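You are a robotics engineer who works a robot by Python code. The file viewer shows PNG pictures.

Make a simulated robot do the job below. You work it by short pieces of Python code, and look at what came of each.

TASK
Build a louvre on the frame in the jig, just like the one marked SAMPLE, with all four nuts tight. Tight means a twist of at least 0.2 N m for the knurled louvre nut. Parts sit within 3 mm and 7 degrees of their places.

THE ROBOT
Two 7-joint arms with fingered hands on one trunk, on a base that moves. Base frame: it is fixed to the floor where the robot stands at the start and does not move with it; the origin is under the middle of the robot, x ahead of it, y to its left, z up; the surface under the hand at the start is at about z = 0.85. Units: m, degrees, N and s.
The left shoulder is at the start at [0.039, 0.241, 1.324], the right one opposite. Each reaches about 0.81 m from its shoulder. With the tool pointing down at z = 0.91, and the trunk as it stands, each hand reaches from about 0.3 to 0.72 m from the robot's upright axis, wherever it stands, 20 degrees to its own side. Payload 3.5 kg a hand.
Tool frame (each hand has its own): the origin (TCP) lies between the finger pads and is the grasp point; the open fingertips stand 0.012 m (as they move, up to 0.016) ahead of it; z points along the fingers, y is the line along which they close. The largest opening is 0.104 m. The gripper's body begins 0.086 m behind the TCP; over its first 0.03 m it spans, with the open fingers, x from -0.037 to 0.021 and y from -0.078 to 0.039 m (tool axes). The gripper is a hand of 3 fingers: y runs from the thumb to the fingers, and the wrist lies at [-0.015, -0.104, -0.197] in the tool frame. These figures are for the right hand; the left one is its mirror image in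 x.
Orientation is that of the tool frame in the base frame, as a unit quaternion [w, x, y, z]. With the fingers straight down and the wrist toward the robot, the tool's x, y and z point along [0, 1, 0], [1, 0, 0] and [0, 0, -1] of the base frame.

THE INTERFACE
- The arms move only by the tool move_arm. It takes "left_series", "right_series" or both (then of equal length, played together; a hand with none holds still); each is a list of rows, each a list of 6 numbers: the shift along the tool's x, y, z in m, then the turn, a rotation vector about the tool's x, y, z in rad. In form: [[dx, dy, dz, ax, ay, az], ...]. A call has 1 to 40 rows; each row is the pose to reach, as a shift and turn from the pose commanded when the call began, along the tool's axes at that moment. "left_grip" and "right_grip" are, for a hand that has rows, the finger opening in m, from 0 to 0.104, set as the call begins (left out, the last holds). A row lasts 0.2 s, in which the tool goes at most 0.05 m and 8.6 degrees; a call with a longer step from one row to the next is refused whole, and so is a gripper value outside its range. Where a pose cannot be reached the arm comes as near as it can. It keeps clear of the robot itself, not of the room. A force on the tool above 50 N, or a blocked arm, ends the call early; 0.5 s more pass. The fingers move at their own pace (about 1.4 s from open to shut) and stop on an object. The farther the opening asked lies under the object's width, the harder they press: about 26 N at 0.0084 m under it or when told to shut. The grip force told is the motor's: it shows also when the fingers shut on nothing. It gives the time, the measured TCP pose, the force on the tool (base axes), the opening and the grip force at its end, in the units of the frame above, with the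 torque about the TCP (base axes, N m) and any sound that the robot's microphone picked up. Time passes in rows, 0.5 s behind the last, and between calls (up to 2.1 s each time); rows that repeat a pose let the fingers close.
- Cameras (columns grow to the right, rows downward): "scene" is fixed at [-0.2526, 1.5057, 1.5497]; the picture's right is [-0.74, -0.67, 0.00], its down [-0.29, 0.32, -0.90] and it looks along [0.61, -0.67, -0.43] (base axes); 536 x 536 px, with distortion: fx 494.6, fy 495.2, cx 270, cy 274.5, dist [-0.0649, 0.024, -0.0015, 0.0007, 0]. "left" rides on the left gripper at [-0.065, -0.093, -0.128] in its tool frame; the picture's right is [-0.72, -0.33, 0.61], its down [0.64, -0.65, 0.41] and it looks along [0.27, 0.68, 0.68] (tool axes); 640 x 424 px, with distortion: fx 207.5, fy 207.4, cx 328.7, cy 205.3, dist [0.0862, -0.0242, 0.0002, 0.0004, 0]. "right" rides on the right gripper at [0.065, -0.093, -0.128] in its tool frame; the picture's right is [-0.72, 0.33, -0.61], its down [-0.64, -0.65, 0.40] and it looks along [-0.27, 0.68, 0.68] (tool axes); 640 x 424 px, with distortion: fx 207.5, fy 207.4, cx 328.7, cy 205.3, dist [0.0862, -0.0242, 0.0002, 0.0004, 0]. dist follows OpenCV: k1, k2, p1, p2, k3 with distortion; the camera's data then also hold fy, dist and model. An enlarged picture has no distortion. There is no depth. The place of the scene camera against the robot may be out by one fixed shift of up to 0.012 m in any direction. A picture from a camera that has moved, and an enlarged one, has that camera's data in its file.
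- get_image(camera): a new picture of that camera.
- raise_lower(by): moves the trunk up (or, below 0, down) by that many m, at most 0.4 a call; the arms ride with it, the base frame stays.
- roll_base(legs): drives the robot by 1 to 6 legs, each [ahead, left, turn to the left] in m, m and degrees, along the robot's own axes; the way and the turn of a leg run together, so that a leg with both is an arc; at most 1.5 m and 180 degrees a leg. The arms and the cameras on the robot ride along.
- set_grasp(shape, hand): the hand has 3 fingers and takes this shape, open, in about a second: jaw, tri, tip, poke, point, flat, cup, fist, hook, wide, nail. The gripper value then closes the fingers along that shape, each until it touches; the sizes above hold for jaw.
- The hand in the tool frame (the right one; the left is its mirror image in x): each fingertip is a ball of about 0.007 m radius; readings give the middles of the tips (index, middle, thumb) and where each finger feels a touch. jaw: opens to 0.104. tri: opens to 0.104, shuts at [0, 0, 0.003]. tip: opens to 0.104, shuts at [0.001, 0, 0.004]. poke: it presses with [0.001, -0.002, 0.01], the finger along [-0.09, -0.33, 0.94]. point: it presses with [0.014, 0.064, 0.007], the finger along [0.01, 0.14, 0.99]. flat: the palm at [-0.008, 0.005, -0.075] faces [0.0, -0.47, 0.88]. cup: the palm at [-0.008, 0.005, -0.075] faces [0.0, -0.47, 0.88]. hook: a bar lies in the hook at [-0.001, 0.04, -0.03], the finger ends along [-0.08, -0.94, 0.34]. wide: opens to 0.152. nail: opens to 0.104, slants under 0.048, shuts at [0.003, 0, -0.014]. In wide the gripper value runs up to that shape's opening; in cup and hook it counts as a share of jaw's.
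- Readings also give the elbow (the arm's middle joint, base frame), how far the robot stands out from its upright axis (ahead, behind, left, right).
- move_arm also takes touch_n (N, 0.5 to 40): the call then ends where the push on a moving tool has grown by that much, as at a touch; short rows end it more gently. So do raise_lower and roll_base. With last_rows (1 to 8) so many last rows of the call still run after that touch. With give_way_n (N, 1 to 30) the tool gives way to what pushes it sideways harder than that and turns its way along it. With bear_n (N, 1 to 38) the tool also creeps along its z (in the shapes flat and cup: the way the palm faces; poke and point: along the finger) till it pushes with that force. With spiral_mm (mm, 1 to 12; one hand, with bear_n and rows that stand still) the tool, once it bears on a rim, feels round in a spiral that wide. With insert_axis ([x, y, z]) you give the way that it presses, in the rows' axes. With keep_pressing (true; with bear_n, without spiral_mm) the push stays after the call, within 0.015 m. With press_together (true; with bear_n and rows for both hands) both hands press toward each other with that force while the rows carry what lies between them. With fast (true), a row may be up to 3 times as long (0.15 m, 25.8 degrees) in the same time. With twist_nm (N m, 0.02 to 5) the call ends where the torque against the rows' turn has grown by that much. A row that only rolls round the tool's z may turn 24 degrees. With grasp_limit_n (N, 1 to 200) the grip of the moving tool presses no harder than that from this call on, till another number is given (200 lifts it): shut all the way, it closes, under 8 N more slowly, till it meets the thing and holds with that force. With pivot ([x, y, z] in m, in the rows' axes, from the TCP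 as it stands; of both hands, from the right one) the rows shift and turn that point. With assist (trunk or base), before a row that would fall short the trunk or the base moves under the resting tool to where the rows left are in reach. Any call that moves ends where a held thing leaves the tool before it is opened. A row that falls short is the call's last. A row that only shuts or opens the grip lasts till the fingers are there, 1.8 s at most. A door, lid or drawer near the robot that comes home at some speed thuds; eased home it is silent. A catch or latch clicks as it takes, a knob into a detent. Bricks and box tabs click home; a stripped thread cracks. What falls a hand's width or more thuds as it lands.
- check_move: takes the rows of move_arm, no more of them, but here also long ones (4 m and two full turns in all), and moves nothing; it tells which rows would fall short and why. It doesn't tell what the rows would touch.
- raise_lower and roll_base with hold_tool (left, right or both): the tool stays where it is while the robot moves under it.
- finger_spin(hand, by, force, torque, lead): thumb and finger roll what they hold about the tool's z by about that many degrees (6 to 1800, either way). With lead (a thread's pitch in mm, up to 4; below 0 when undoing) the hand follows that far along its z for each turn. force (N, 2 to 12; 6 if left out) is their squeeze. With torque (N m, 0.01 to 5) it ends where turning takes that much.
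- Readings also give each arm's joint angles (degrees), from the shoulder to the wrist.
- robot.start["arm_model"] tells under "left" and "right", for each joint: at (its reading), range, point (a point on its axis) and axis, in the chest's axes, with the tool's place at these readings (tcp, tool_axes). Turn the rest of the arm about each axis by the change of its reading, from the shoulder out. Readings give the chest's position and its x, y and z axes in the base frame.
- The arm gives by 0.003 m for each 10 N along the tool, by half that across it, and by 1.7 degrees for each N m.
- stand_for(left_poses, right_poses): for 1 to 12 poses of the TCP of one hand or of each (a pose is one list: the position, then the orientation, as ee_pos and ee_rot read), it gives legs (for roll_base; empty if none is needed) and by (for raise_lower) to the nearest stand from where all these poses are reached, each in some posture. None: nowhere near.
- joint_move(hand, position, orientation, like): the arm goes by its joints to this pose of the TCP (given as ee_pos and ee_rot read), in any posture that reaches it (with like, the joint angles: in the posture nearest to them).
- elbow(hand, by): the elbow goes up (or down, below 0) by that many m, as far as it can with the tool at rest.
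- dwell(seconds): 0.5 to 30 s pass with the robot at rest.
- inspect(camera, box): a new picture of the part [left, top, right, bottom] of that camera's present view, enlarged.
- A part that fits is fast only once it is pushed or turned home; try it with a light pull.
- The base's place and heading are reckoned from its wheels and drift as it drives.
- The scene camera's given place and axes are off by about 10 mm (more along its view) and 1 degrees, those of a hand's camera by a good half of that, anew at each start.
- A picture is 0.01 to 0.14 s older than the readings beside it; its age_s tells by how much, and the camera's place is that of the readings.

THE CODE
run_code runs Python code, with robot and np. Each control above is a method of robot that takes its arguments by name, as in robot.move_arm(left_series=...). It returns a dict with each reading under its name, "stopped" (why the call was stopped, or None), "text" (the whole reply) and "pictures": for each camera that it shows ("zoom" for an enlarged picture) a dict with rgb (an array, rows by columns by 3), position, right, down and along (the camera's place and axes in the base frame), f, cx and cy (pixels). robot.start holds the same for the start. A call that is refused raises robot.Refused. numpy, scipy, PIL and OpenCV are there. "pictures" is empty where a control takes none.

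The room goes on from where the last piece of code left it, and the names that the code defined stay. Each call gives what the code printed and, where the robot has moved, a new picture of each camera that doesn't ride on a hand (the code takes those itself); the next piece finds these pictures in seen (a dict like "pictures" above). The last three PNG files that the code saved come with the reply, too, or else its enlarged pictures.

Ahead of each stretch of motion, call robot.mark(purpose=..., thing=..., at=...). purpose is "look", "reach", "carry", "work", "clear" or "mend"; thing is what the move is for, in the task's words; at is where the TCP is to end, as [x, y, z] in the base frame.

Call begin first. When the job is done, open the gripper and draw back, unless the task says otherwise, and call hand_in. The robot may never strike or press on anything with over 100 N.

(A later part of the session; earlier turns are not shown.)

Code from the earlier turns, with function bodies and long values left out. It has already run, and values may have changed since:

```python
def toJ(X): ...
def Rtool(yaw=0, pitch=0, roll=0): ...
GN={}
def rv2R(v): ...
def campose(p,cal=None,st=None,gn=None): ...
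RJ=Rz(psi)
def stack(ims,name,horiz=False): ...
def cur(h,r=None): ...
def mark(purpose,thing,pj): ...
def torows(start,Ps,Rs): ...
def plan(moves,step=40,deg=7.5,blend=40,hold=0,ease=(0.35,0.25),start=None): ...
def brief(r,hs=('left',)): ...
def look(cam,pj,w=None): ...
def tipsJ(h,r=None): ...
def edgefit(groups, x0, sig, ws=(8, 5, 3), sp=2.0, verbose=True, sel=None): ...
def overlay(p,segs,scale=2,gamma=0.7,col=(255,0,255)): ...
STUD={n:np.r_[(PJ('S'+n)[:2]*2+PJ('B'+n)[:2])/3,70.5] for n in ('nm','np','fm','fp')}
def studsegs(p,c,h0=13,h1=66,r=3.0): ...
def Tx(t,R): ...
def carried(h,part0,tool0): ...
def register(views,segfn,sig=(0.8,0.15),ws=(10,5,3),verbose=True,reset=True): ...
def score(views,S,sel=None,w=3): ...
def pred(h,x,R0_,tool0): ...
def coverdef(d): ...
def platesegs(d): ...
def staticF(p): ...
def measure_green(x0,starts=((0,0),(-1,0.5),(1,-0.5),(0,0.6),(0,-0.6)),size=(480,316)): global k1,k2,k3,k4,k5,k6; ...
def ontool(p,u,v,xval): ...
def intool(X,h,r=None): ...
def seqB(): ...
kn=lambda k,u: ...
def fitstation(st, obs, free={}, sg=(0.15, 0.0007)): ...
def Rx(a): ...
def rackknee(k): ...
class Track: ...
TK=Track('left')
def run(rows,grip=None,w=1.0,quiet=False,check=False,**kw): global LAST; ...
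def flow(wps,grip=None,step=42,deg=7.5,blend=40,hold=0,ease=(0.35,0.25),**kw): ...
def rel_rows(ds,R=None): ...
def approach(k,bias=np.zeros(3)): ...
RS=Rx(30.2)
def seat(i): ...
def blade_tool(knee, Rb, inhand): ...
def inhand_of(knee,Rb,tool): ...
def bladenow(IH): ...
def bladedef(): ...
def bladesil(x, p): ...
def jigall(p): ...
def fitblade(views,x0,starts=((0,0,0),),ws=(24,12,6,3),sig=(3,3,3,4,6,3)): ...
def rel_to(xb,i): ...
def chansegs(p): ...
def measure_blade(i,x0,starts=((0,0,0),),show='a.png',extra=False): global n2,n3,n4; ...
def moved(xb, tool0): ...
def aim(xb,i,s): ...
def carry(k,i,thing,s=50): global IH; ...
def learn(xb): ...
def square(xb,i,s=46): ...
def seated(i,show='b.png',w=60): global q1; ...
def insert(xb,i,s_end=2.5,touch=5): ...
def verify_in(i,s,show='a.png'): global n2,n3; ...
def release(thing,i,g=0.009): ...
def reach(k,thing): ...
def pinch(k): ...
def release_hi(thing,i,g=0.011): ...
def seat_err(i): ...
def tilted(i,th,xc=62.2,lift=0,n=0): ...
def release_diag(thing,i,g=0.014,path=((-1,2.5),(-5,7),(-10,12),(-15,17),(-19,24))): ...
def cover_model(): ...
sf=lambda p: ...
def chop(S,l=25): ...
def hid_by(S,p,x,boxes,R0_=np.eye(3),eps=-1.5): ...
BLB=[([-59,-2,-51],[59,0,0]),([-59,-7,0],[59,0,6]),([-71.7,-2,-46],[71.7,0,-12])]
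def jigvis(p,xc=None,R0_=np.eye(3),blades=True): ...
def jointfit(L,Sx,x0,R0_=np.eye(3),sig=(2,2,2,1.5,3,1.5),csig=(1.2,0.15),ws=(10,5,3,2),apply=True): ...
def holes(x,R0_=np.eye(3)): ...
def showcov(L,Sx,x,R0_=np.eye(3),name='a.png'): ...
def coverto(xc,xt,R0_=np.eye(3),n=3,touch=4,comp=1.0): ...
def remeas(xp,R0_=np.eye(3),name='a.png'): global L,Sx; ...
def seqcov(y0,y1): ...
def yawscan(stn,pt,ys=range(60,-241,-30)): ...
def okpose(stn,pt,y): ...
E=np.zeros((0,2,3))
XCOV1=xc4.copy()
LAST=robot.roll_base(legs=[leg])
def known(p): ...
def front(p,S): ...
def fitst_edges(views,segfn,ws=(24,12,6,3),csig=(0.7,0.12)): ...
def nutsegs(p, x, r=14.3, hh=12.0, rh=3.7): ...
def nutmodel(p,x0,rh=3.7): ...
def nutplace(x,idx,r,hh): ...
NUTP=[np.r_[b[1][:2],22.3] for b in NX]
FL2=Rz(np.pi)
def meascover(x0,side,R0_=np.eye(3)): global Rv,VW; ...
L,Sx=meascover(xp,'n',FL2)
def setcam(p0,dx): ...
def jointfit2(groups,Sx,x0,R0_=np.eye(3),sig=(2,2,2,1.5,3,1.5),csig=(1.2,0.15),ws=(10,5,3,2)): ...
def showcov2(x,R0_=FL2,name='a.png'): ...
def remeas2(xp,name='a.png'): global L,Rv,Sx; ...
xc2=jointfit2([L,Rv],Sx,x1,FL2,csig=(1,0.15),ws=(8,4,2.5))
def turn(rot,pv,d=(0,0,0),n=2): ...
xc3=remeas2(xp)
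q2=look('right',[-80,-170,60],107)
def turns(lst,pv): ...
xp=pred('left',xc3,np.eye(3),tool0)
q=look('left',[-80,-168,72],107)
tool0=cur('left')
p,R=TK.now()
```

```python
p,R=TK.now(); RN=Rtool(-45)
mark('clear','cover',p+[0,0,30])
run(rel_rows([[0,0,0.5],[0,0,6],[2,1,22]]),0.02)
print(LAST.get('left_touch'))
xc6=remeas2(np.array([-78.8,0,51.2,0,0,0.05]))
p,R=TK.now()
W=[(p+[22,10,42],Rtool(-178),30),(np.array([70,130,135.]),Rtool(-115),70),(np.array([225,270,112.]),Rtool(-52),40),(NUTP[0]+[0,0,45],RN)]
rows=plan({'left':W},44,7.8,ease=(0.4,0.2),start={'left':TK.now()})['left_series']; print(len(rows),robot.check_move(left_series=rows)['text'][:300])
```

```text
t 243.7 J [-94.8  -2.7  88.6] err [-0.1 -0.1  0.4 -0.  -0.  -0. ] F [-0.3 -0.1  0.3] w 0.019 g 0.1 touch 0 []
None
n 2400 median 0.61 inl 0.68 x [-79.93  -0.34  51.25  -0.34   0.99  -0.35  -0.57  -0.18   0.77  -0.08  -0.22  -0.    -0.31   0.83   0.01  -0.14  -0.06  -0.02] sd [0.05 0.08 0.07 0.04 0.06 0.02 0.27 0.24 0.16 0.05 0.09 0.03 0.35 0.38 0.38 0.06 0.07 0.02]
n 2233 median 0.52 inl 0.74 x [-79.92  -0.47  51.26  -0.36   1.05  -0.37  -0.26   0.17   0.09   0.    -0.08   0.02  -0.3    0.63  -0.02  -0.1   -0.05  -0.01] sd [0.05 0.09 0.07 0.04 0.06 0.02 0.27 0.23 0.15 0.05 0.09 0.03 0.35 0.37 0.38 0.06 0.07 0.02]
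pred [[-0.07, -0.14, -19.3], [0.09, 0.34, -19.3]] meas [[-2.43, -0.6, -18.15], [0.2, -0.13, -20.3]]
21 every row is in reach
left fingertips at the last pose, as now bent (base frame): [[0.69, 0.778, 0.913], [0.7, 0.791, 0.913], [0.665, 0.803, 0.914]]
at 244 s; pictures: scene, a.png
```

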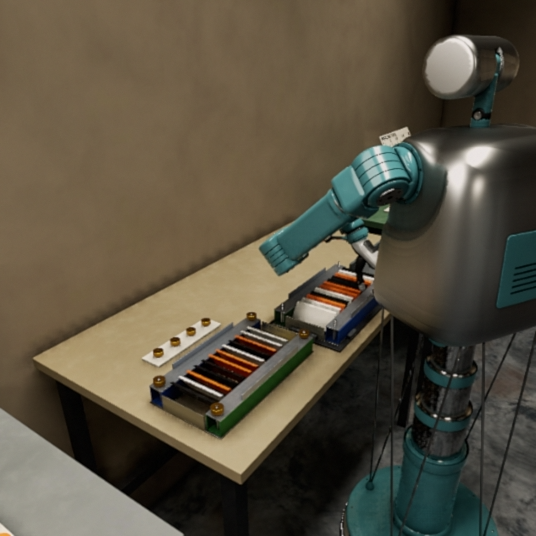

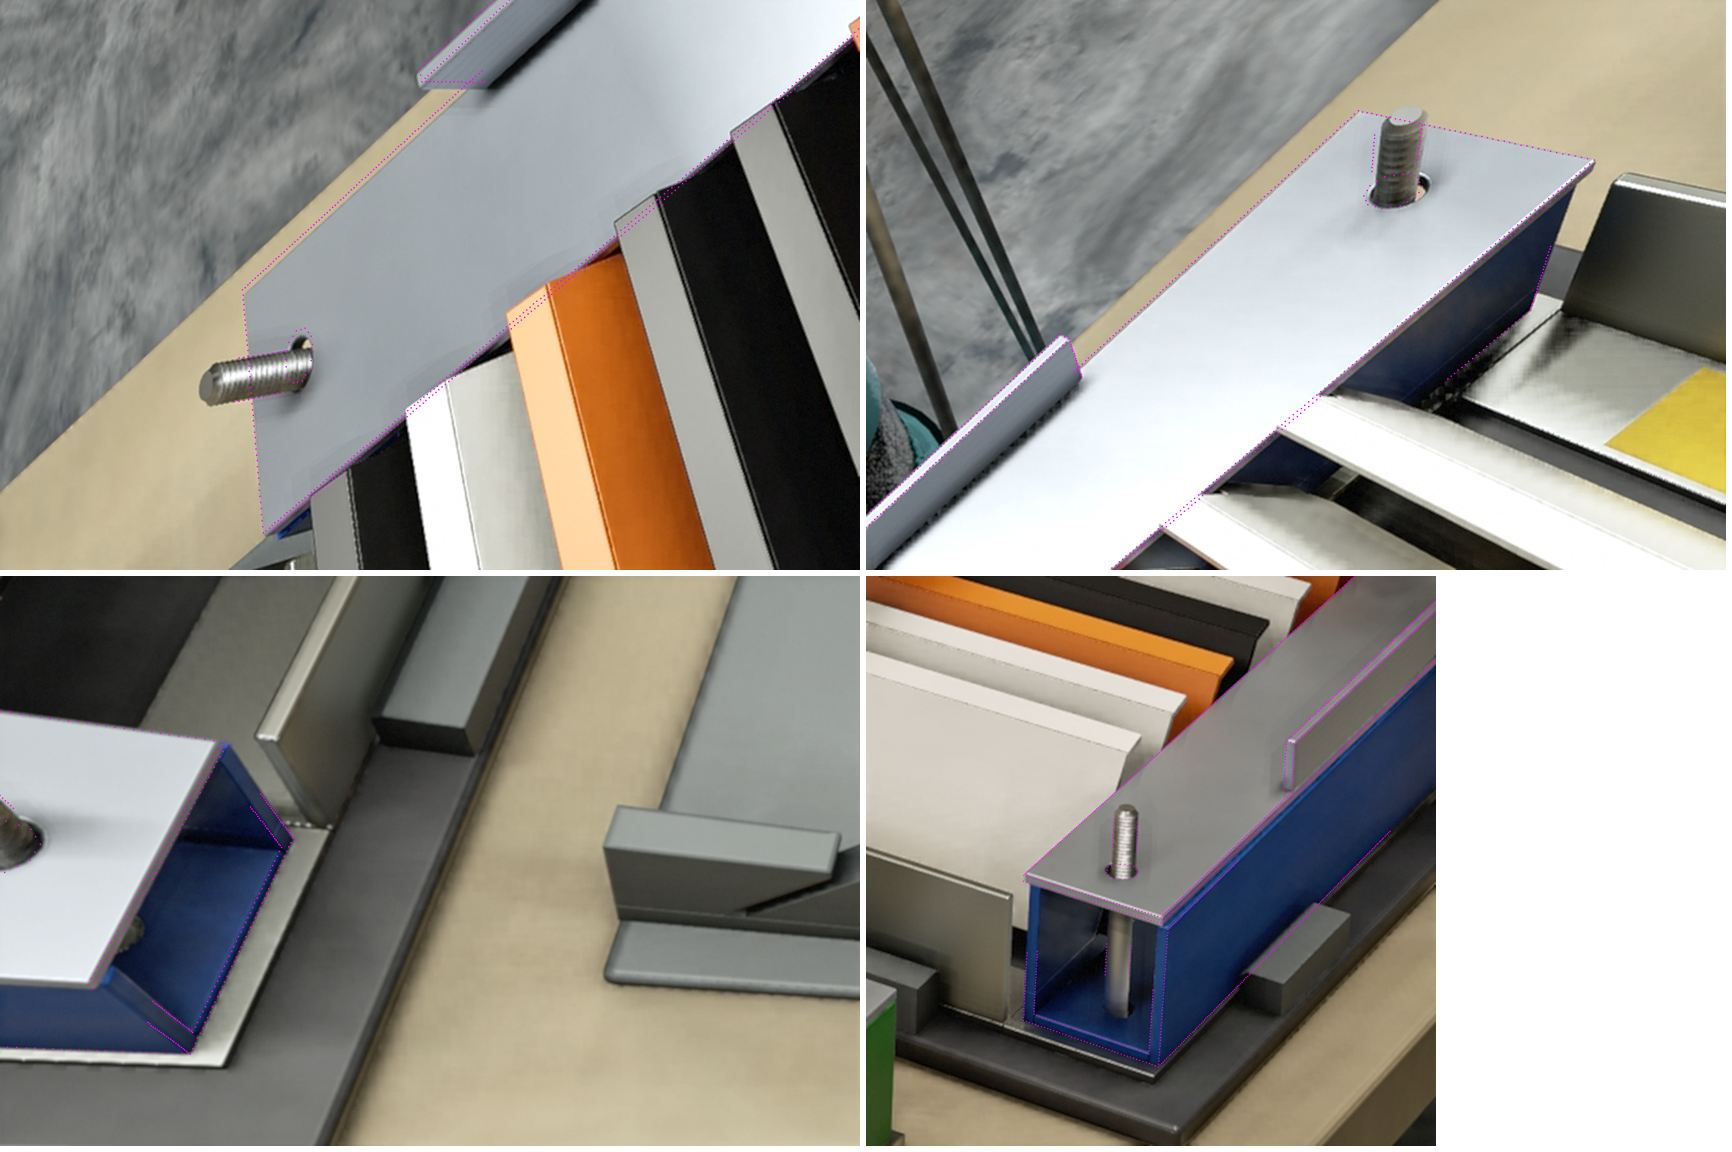

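```python
qs=[look('right',[-80,-182,50],107),look('scene',[-80,182,48],18)]
stack([overlay(qs[0],E).resize((1060,702)),overlay(qs[1],E).resize((702,702))],'b.png',True)
mark('reach','nut',NUTP[0]+[0,0,-2])
run(rows,0.05)
LAST=robot.set_grasp(shape='tip',hand='left'); brief(LAST); print(LAST['left_fingertips'])
n2=look('left',NUTP[0]+[0,0,20],330); n3=look('scene',NUTP[0]+[0,0,50],90)
stack([overlay(n2,nutplace(np.r_[NUTP[0],0,0,0],nutmodel(n2,np.r_[NUTP[0],0,0,0]),13.5,11.3)).resize((1000,662)),overlay(n3,E).resize((662,662))],'a.png',True)
```

```text
t 248.3 J [251.5 288.7  66.9] err [-0.  -0.2  0.   0.   0.2 -0.1] F [-0.5  0.3  0. ] w 0.0482 g 0.1 touch 0 []
t 249.2 stopped: None
left J [251.2 288.7  66.8] F [-0.   1.   0.3] T [-0.02 -0.02 -0.03] w 0.0975 g 0.0 q [4.2, 82.3, -33.1, 88.8, 97.5, -22.5, -22.6]
[[-0.0001, 0.0542, 0.0042], [0.0088, -0.0037, -0.0433], [0.001, -0.0588, 0.0024]]
at 249 s; pictures: scene, b.png, a.png
```

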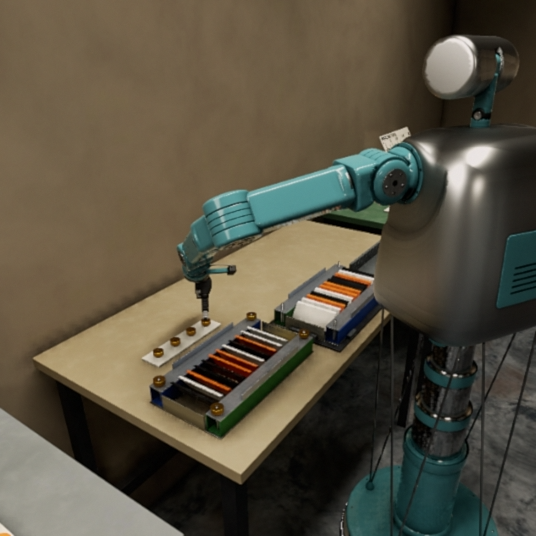

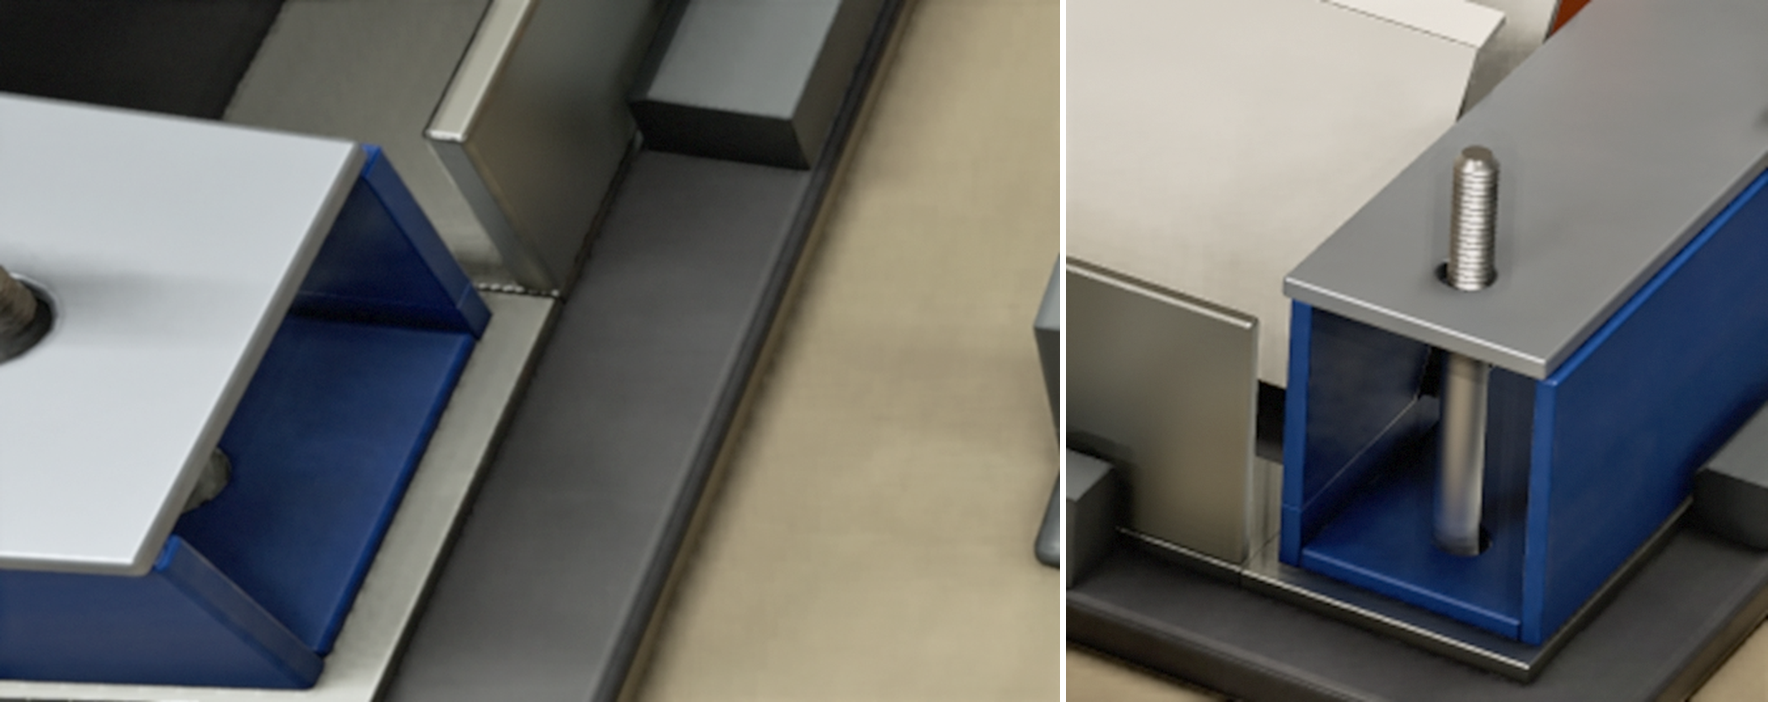

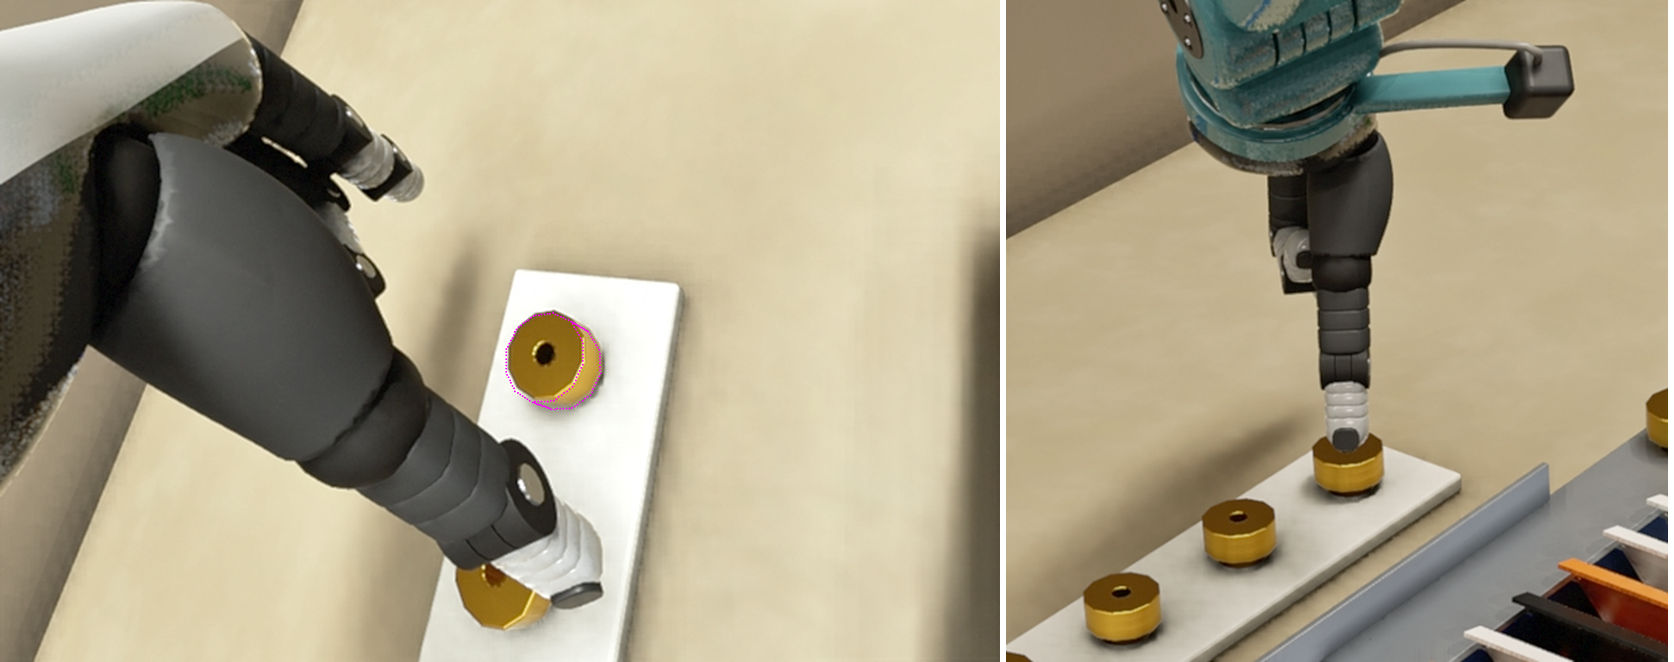

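```python
TK.reset(); p,R=TK.now(); c=NUTP[0]+[0,0,-1.3]
flow([(c+[0,0,22],RN,10),(c,RN)],0.040,step=22,ease=(0.3,0.15))
print(LAST['left_fingertips'],np.round(tipsJ('left')-NUTP[0],1).tolist())
n2=look('left',NUTP[0],160); n3=look('scene',NUTP[0],30)
def nutov(p,x,r=13.5,hh=11.3): return nutplace(x,nutmodel(p,x),r,hh)
x0=np.r_[NUTP[0],0,0,0]
stack([overlay(n2,nutov(n2,x0)).resize((1000,662)),overlay(n3,nutov(n3,x0)).resize((662,662))],'a.png',True)
```

```text
t 250.7 J [251.5 290.6  20.6] err [ 0.2  0.1 -0.1  0.  -0.   0.2] F [ 0.4  0.4 -0.7] w 0.0381 g 0.0 touch 0 []
[[-0.0003, 0.0228, 0.0035], [0.0088, -0.0044, -0.0479], [0.0002, -0.0269, 0.0017]] [[16.9, -15.8, -5.2], [3.7, 9.6, 46.2], [-18.3, 19.3, -3.4]]
at 251 s; pictures: scene, a.png
```

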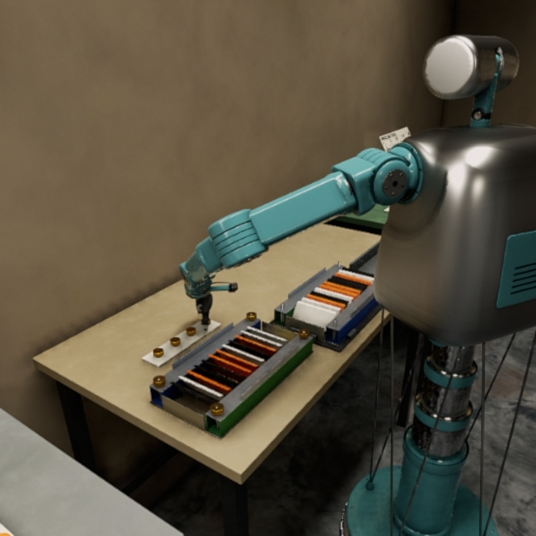

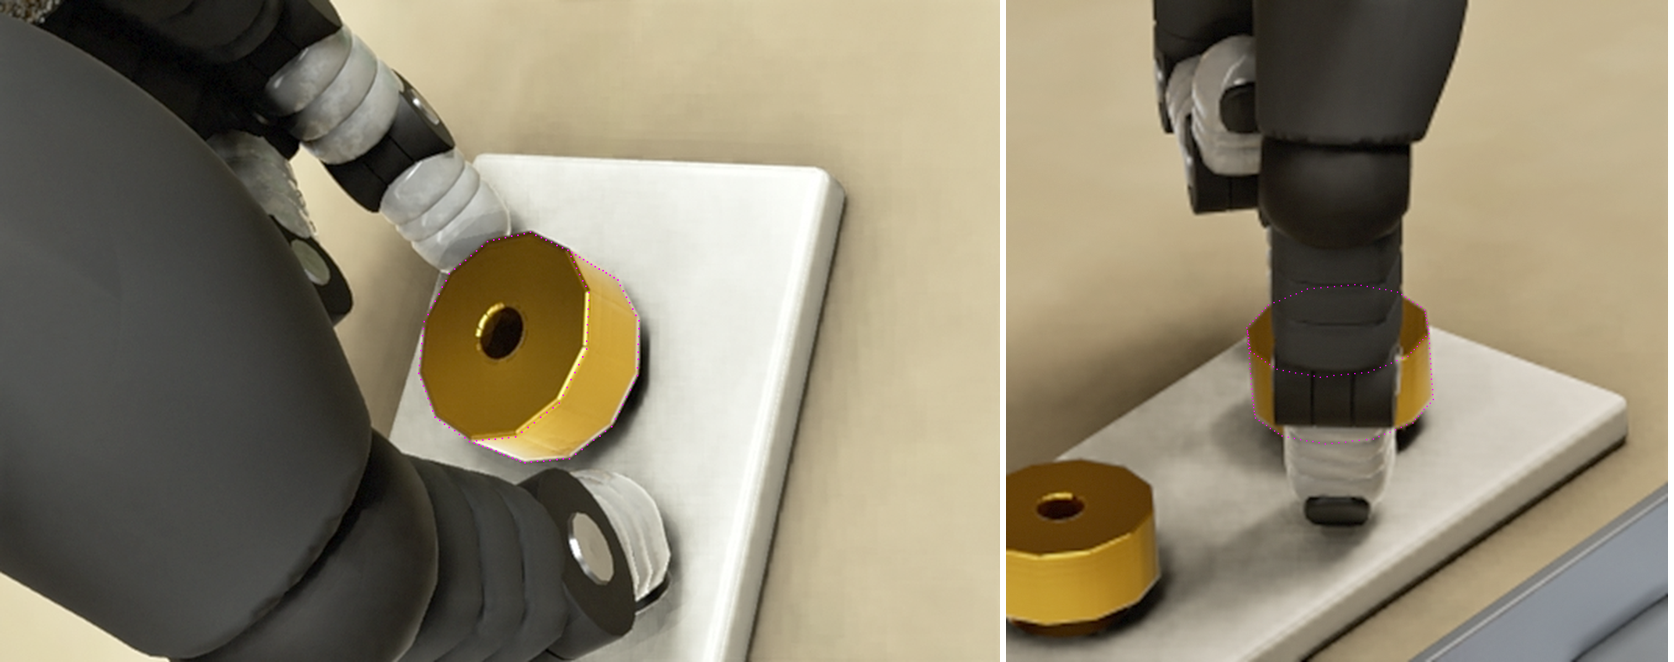

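```python
def pinchnut(i,force=10):
    T=tipsJ('left'); m=(T[0]+T[2])/2; d=NUTP[i]+[0,0,-5.4]-m; d=d+0.3*TK.err()[:3]
    run(rel_rows([d]*4),0.0,w=0.5,grasp_limit_n=force)
    print(np.round(d,1),LAST['left_fingertips'],np.round(tipsJ('left')-NUTP[i],1).tolist(),LAST.get('left_touch'))
    assert LAST['left_grip_force']>0.6*force
def fitnut(vs,x0,sig=(1.5,1.5,1.5,4,4,5),starts=((0,0,0,0,0,0),),ws=(12,6,3,2)):
    best=None
    for s in starts:
        xs=np.array(x0,float)+s; I={id(p):nutmodel(p,xs) for p in vs}
        x=edgefit([(vs,lambda x,p:nutplace(x,I[id(p)],13.47,11.25))],xs,sig,ws=ws,verbose=False,sp=1.0)
        sc=[score([p],nutplace(x,I[id(p)],13.47,11.25)) for p in vs]
        if best is None or sum(sc)>sum(best[0]): best=(sc,x)
    print('nut',best[0],np.round(best[1],2)); return best[1]
pinchnut(0)
n2=look('left',NUTP[0],130); n3=look('scene',NUTP[0],26)
xn=fitnut([n2],np.r_[NUTP[0],0,0,0])
stack([overlay(n2,nutov(n2,xn)).resize((1000,662)),overlay(n3,nutov(n3,xn)).resize((662,662))],'a.png',True)
```

```text
t 252.0 J [251.4 290.8  19.9] err [-0.5  1.6  0.3  0.1 -0.   0.1] F [-0.9  1.8 -0.1] w 0.0272 g 10.0 touch 3 []
[ 0.7 -1.8 -1.1] [[-0.0005, 0.0193, 0.0034], [0.0092, -0.0034, -0.0501], [-0.0004, -0.0167, 0.0016]] [[14.2, -13.3, -5.9], [4.6, 9.2, 47.7], [-11.5, 11.9, -4.0]] [[-0.0025, 0.0139, 0.0029], None, [-0.0022, -0.0128, 0.0018]]
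nut [157] [250.09 288.11  22.99  -0.04   2.77  -0.72]
at 252 s; pictures: scene, a.png
```

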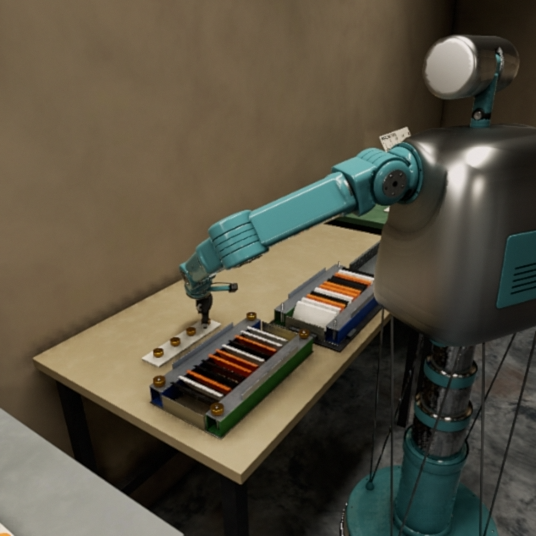

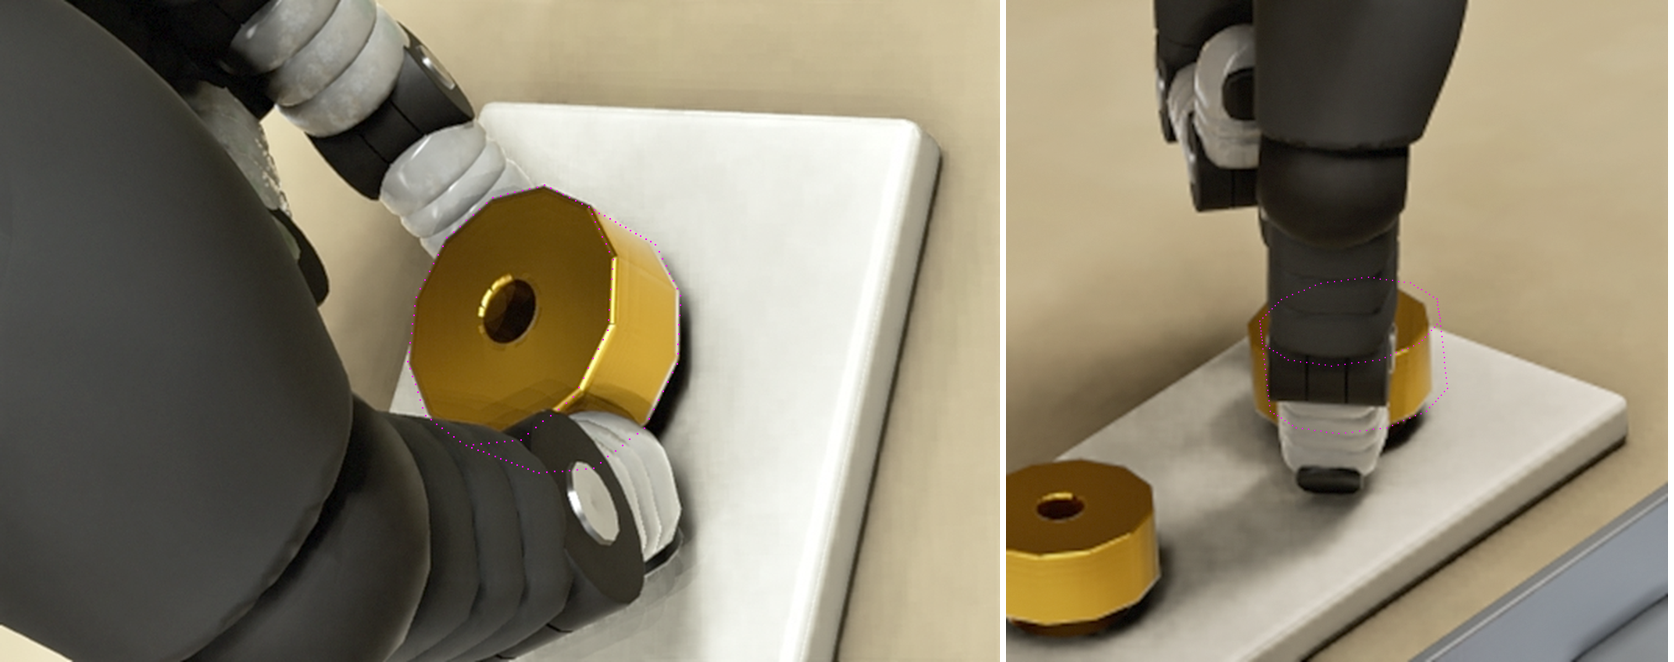

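```python
XCOV2=np.array([-79.0,0.0,50.8,0,0,-0.1]); PLACED=[(XCOV1,np.eye(3)),(XCOV2,FL2)]
def carrynut(i,k,yaw,via=None,top=94.5,**kw):
    global tool0
    tool0=cur('left'); p,R=TK.now(); R1=Rtool(yaw); D=RJ.T@R1@R.T@RJ
    off=D@(NUTP[i]-tool0[0]); tg=np.r_[STUD[k][:2],top]-off
    mark('carry','nut',tg-[0,0,8])
    W=[(p+[-8,-6,88],R,45)]+(via or [])+[(tg+[0,0,20],R1,25),(tg,R1)]
    flow(W,step=42,ease=(0.15,0.1),**kw); assert LAST['left_grip_force']>5
    t,Rn=carried('left',(NUTP[i],np.eye(3)),tool0); return np.r_[t,0,0,np.degrees(np.arctan2(Rn[1,0],Rn[0,0]))]
xp=carrynut(0,'fp',-45); print(xp)
def nutviews(xp,k):
    s=np.r_[STUD[k][:2],62]
    return [look('left',xp[:3]+[0,0,-15],150),look('left',s+[0,0,0],330)],[look('scene',xp[:3]+[0,0,-18],30)]
L,Sx=nutviews(xp,'fp')
def shownut(x,name='a.png'):
    ov=lambda q: overlay(q,front(q,np.concatenate([nutov(q,x),jigvis(q)])))
    stack([ov(L[0]).resize((1000,662))]+[ov(q).resize((662,662) if q['cam']=='scene' else (1000,662)) for q in Sx[:1]],name,True)
shownut(xp); overlay(L[1],front(L[1],jigvis(L[1]))).save('b.png')
```

```text
t 254.4 J [ 81.  170.2  90.9] err [ 0.4  0.7 -0.8 -0.1  0.2 -0.1] F [-0.4 -0.3 -0.3] w 0.0232 g 10.0 touch 3 []
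[ 80.2454 169.7212  93.3082   0.       0.      -0.8711]
at 254 s; pictures: scene, a.png, b.png
```

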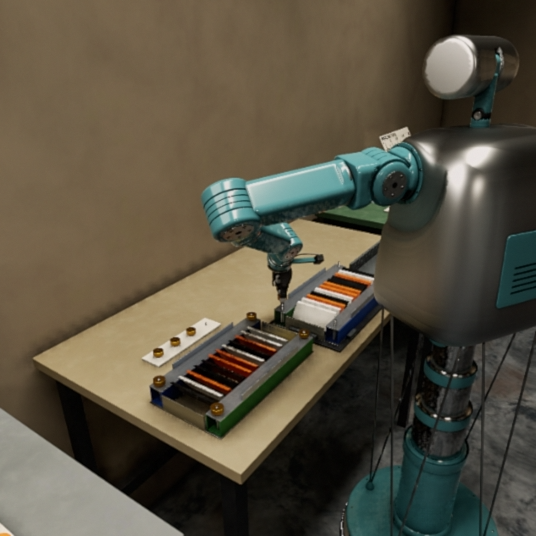

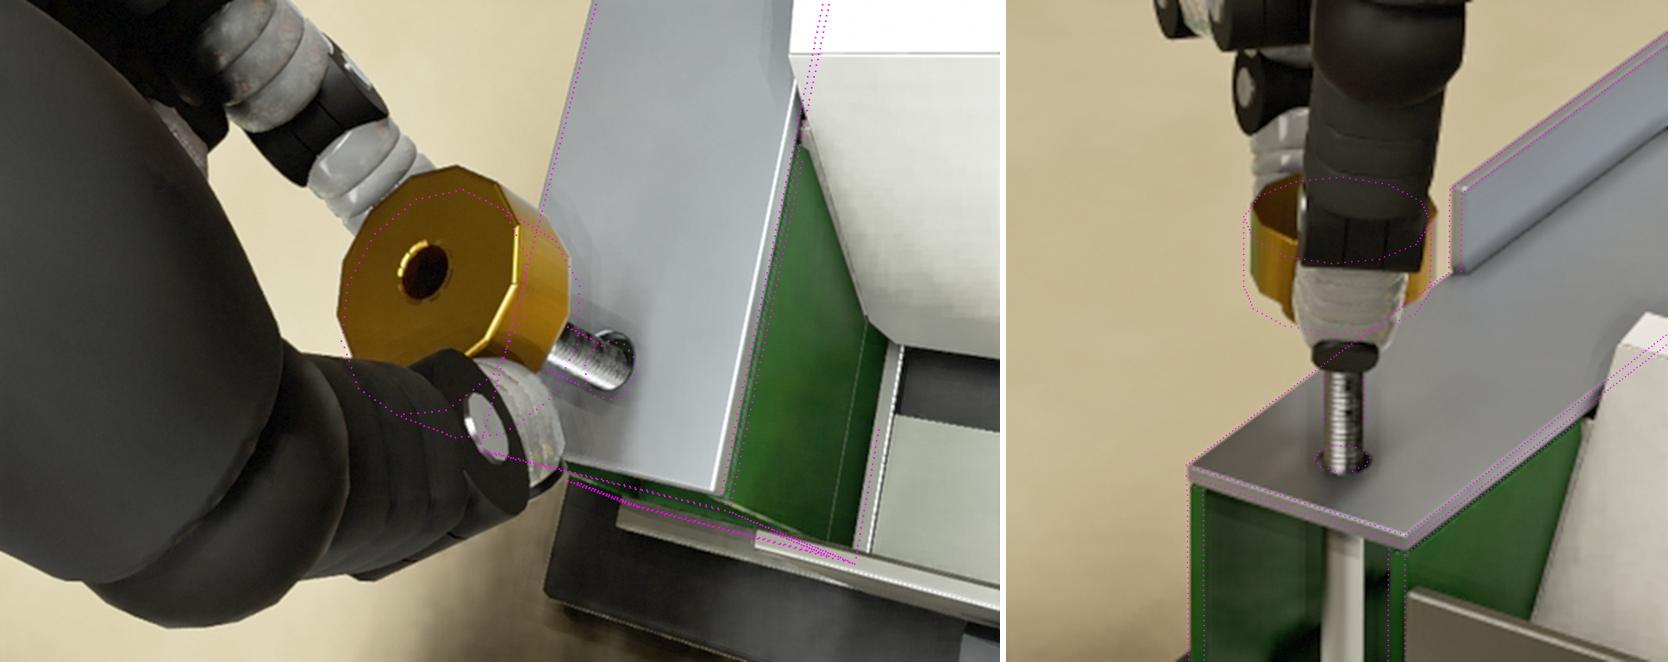

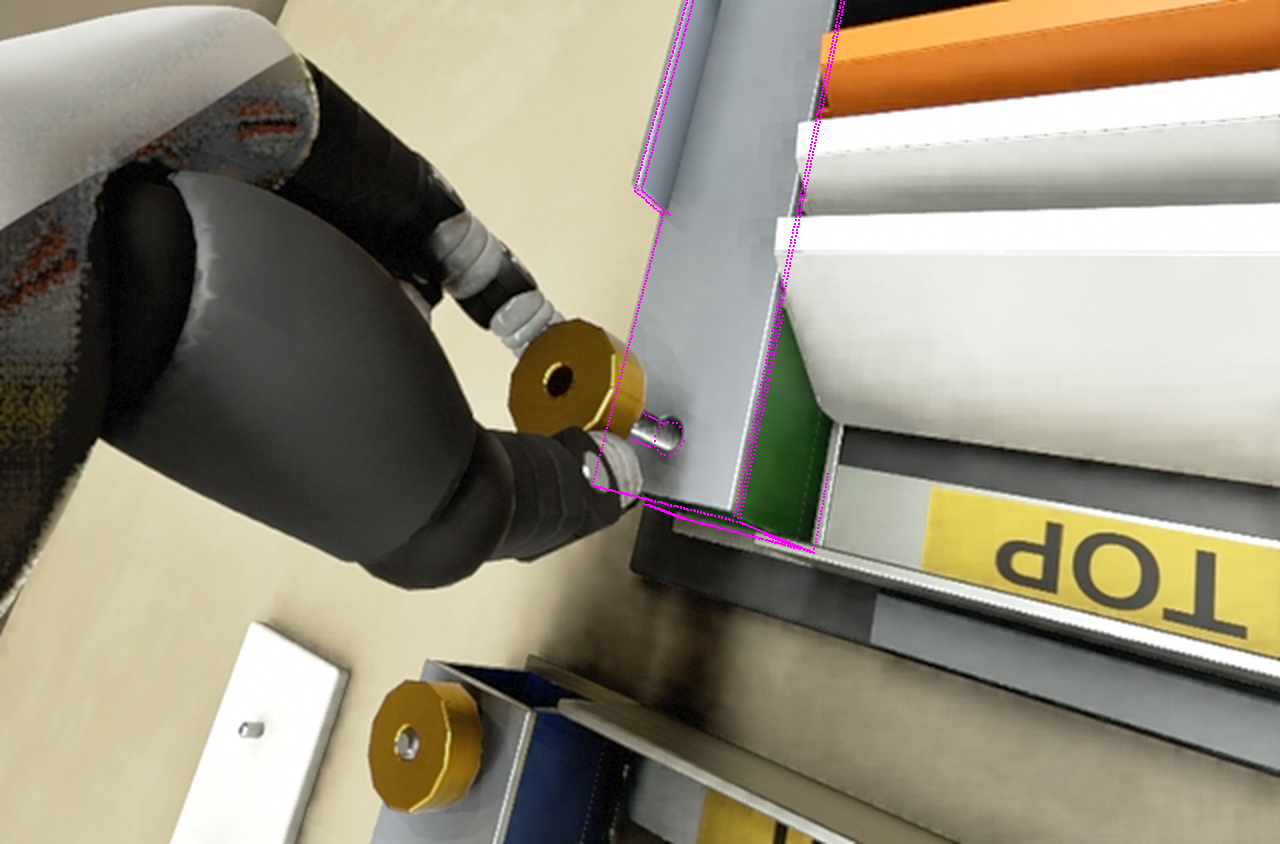

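```python
def localjig(p,k,xn=None):
    S=jigvis(p); c=np.r_[STUD[k][:2],55]; S=S[np.linalg.norm(S.mean(1)-c,axis=1)<110]
    S=np.concatenate([S,chop(studsegs(p,STUD[k],54.5,68),4.5)]); S=chop(S,8); h=np.zeros(len(S),bool)
    for i in range(12): h|=hid_by(S,p,Tx(seat(i),RS),BLB,eps=-0.8)
    if xn is not None: h|=hid_by(S,p,np.r_[xn[:3],0,0,0],[([-12.5,-12.5,-12],[12.5,12.5,0])],eps=0)
    return front(p,S[~h])
def nutjoint(L,Sx,x0,k,sig=(2,2,2,4,4,6),csig=(1.5,0.2),ws=(12,6,3,2)):
    oj=toJ(campose(L[0])[1])*1000; JV={id(p):localjig(p,k,x0) for p in L}; I={id(p):nutmodel(p,x0) for p in L+Sx}
    cam=lambda x,S:(S-oj)@rv2R(np.radians(x[9:12])).T+oj+x[6:9]
    G=[(L,lambda x,p:cam(x,JV[id(p)])),(L[:1],lambda x,p:cam(x,nutplace(x[:6],I[id(p)],13.47,11.25)))]
    if Sx: G.append((Sx,lambda x,p:nutplace(x[:6],I[id(p)],13.47,11.25)))
    x=edgefit(G,np.r_[x0,np.zeros(6)],list(sig)+[csig[0]]*3+[csig[1]]*3,ws=ws,sp=1.0); setcam(L[0],x[6:]); return x[:6]
def nutoff(x,k):
    Rm=rv2R(np.radians([x[3],x[4],0])); b=x[:3]+Rm@[0,0,-17.3]; return np.round(b-np.r_[STUD[k][:2],71],2),np.round(x[3:5],1)
def measnut(xp,k,scene=True,name='a.png'):
    global L,Sx
    L,Sx=nutviews(xp,k); S_=Sx if scene else []
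    register(L,lambda p:localjig(p,k,xp),sig=(1.5,0.2),ws=(14,7,4,2.5))
    x=fitnut(L[:1],xp,starts=[(0,0,0,0,0,0),(0,-2,0,0,0,0),(2,0,0,0,0,0),(-2,0,0,0,0,0),(0,2,0,0,0,0)],ws=(16,8,4,2),sig=(2,2,2,4,4,6)); print(' left only',nutoff(x,k))
    x=nutjoint(L,S_,x,k,ws=(6,3,2)); print(' joint',nutoff(x,k))
    ov=lambda q: overlay(q,front(q,np.concatenate([nutov(q,x),localjig(q,k,x)])))
    stack([ov(L[0]).resize((1000,662)),ov(Sx[0]).resize((662,662))],name,True); return x
xn=measnut(xp,'fp'); T=tipsJ('left'); print((T[0]+T[2])/2,LAST['left_fingertips'],LAST['left_touch'])
```

```text
n 555 median 0.57 inl 0.71 x [ 1.86 -2.41 -0.2   0.16  0.18  0.3 ] sd [0.32 0.26 0.37 0.06 0.11 0.06]
nut [169] [ 81.16 167.84  93.79   2.17   0.86   1.11]
 left only (array([0.99, 0.32, 5.5 ]), array([2.2, 0.9]))
n 1233 median 0.46 inl 0.77 x [ 80.17 168.06  94.68   2.59   0.65   0.15   0.89  -0.33   0.21   0.06   0.24   0.07] sd [0.06 0.08 0.07 0.24 0.22 0.81 0.21 0.19 0.17 0.04 0.06 0.05]
 joint (array([0.06, 0.66, 6.4 ]), array([2.6, 0.6]))
[ 81.7559 168.8255  87.3362] [[-0.0005, 0.0193, 0.0034], [0.0082, -0.0021, -0.0585], [-0.0003, -0.0163, 0.0037]] [[-0.0017, 0.0149, 0.0029], None, [-0.0022, -0.0109, 0.0029]]
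at 254 s; pictures: a.png
```

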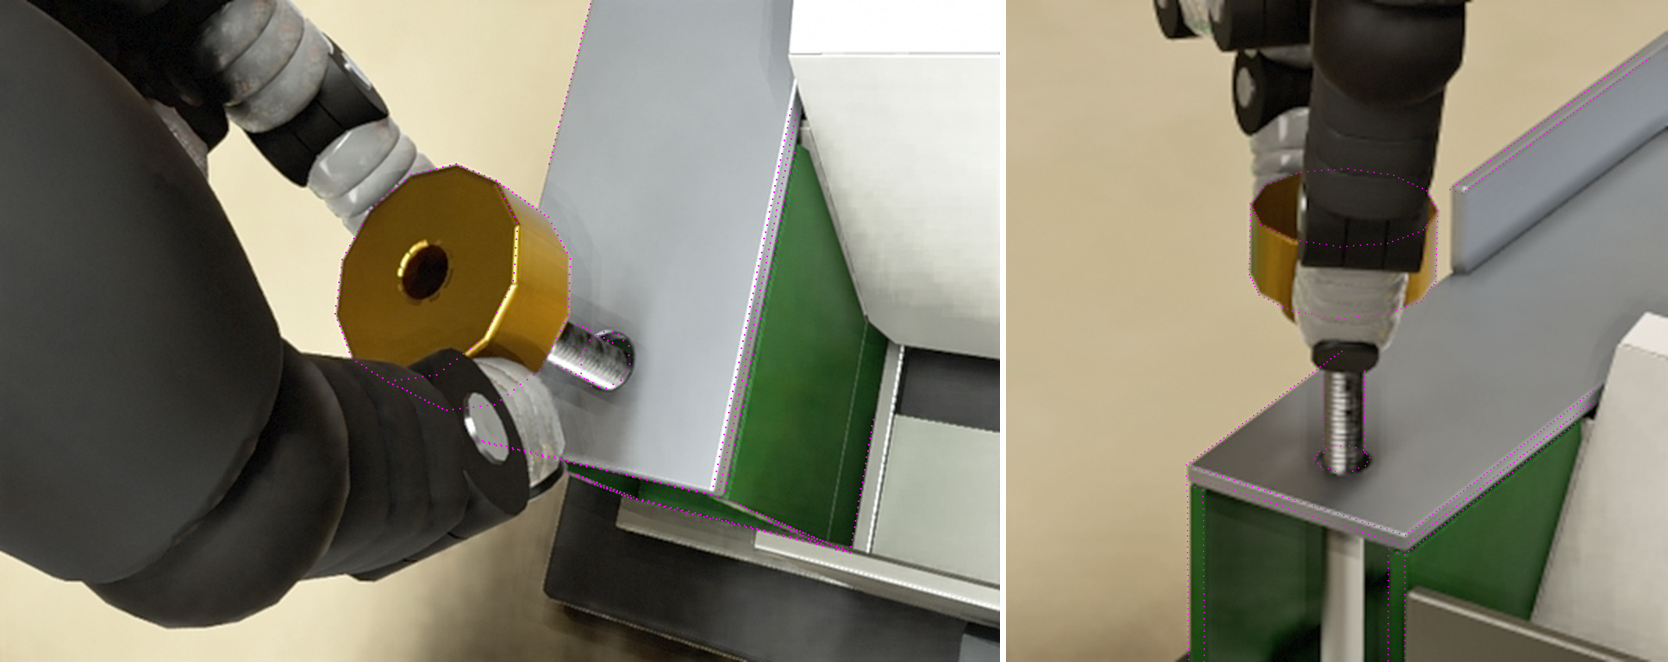

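```python
tool0=cur('left')
run(rel_rows([[0,-0.4,-z] for z in (3,6,8.5,11,13.5,16,18.5,21,23.5)]),touch_n=3)
print(LAST['text'])
t,Rn=carried('left',(xn[:3],np.eye(3)),tool0); xp=np.r_[t,xn[3:]]; print(xp); xn2=measnut(xp,'fp')
```

```text
t 256.5 J [ 81.9 169.8  70.2] err [ 1.   0.5  1.3 -0.1  0.1 -0.1] F [ 1.2 -0.   1.7] w 0.0231 g 10.3 touch 3 []
t: 256.5
left_ee_pos: [0.5322, 0.6451, 0.921]
left_ee_rot: [0.001, 0.889, 0.458, -0.002]
left_wrist_force: [1.2, 0.2, 1.7]
left_wrist_torque: [-0.06, -0.03, 0.02]
left_width: 0.0231
left_grip_force: 10.3
left_shape: tip
left_fingertips: [[-0.0005, 0.0193, 0.0034], [0.0082, -0.0021, -0.0585], [0.0009, -0.0156, 0.0026]]
left_touch: [[-0.0017, 0.0145, 0.0037], -, [-0.0013, -0.0105, 0.003]]
left_joint angles: [7.3, 83.6, -50.8, 130.5, 12.1, -38.4, 66.8]
left_elbow: [0.3783, 0.943, 1.268]
right_ee_pos: [0.4162, 0.0708, 1.058]
right_ee_rot: [0.0, 0.83, 0.558, -0.001]
right_wrist_force: [0.1, -0.1, -1.2]
right_wrist_torque: [0.01, -0.01, 0.03]
right_width: 0.1037
right_grip_force: 0.0
right_shape: jaw
right_fingertips: [[0.0061, 0.0586, 0.0029], [-0.0106, 0.0583, 0.0039], [-0.0009, -0.0591, 0.0021]]
right_joint angles: [22.8, 39.7, -17.7, 131.1, 29.6, -97.5, 36.9]
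right_elbow: [0.0897, 0.0167, 1.1058]
left joints allow a turn about the tool's z of: [20.0, -80.0]
trunk travel left (down, up): [-0.416, 0.339]
robot x, y, heading: [0.1192, 0.4726, -22.2]
stands out: [0.504, 0.24, 0.606, 0.5]
chest position: [0.1356, 0.461, 1.3209]
chest axes: [[0.9243, -0.3779, -0.0539], [0.3785, 0.9256, -0.0001], [0.0499, -0.0203, 0.9985]]
[ 81.1231 167.6922  73.9793   2.5852   0.647    0.1473]
n 418 median 0.63 inl 0.69 x [ 2.48  0.29  0.97  0.08  0.14 -0.09] sd [0.29 0.31 0.37 0.08 0.1  0.08]
nut [181] [ 79.9  165.9   72.83   1.59   1.17   0.6 ]
 left only (array([ -0.36,  -1.79, -15.46]), array([1.6, 1.2]))
n 959 median 0.56 inl 0.71 x [ 80.27 165.6   72.49   0.79   1.63   0.97   0.42   1.37   0.05  -0.29   0.11  -0.24] sd [0.11 0.09 0.1  0.36 0.24 0.9  0.19 0.24 0.2  0.06 0.07 0.06]
 joint (array([ -0.13,  -2.33, -15.8 ]), array([0.8, 1.6]))
at 257 s; pictures: scene, a.png
```

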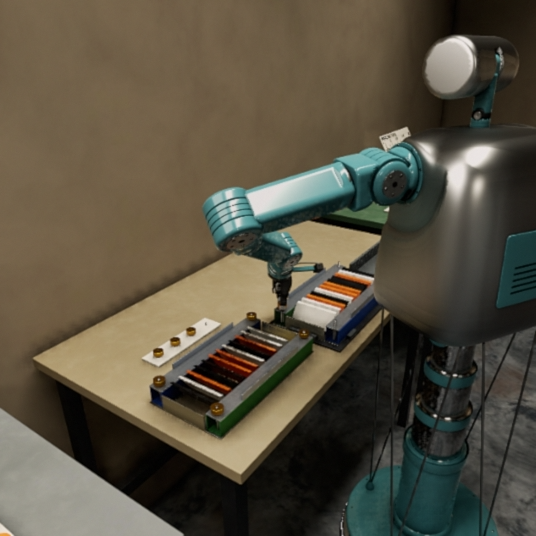

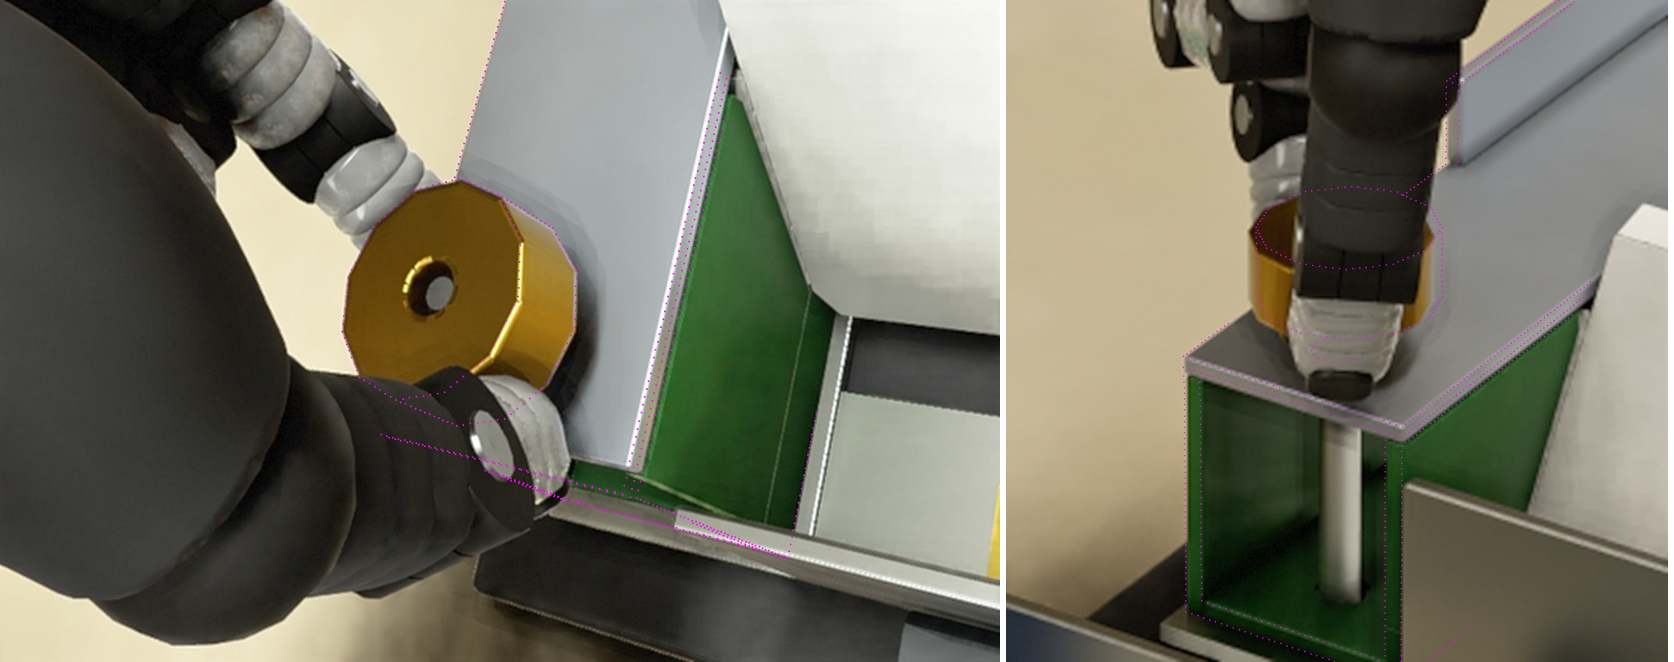

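```python
mark('work','nut',cur('left')[0]+[0,0,-2.5])
LAST=robot.finger_spin(hand='left',by=1440,force=8,torque=0.3,lead=1.0); print(LAST['text']); TK.reset(); print(cur('left')[0])
def looknut(k,top=71,name='a.png'):
    global n2,n3
    s=np.r_[STUD[k][:2],top]; n2=look('left',s+[0,0,-8],130); n3=look('scene',s+[0,0,-10],24)
    stack([overlay(n2,E).resize((1000,662)),overlay(n3,E).resize((662,662))],name,True)
looknut('fp')
```

```text
t: 356.5
left_ee_pos: [0.5457, 0.6452, 0.9114]
left_ee_rot: [0.0, 0.916, 0.401, -0.001]
left_wrist_force: [0.6, 1.0, -0.4]
left_mean force: [1.3, 0.42, 0.76]
left_wrist_torque: [-0.02, 0.02, 0.01]
left_width: 0.0541
left_grip_force: 0.0
left_shape: tip
left_fingertips: [[0.0, 0.0335, 0.0045], [0.0091, -0.0024, -0.0465], [0.0004, -0.0348, 0.0034]]
left_joint angles: [-0.2, 81.5, -39.9, 125.3, 23.9, -31.8, 48.7]
left_elbow: [0.3762, 0.9402, 1.2569]
right_ee_pos: [0.4161, 0.0708, 1.058]
right_ee_rot: [0.0, 0.83, 0.558, -0.001]
right_wrist_force: [0.6, 0.3, 0.9]
right_mean force: [0.02, -0.23, -0.11]
right_wrist_torque: [-0.02, 0.0, 0.01]
right_width: 0.1037
right_grip_force: 0.0
right_shape: jaw
right_fingertips: [[0.0061, 0.0586, 0.0029], [-0.0106, 0.0583, 0.0039], [-0.0009, -0.0591, 0.0021]]
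right_joint angles: [23.0, 39.7, -17.6, 131.3, 29.8, -97.8, 37.0]
right_elbow: [0.0909, 0.0181, 1.1042]
trunk travel left (down, up): [-0.414, 0.34]
robot x, y, heading: [0.1191, 0.4726, -22.2]
stands out: [0.504, 0.24, 0.605, 0.5]
chest position: [0.1352, 0.4612, 1.3193]
chest axes: [[0.9242, -0.3779, -0.0546], [0.3785, 0.9256, 0.0], [0.0506, -0.0207, 0.9985]]
fingers rolled: 1289.0
strokes: 33
[ 95.2693 167.637   60.5845]
at 357 s; pictures: scene, a.png
```

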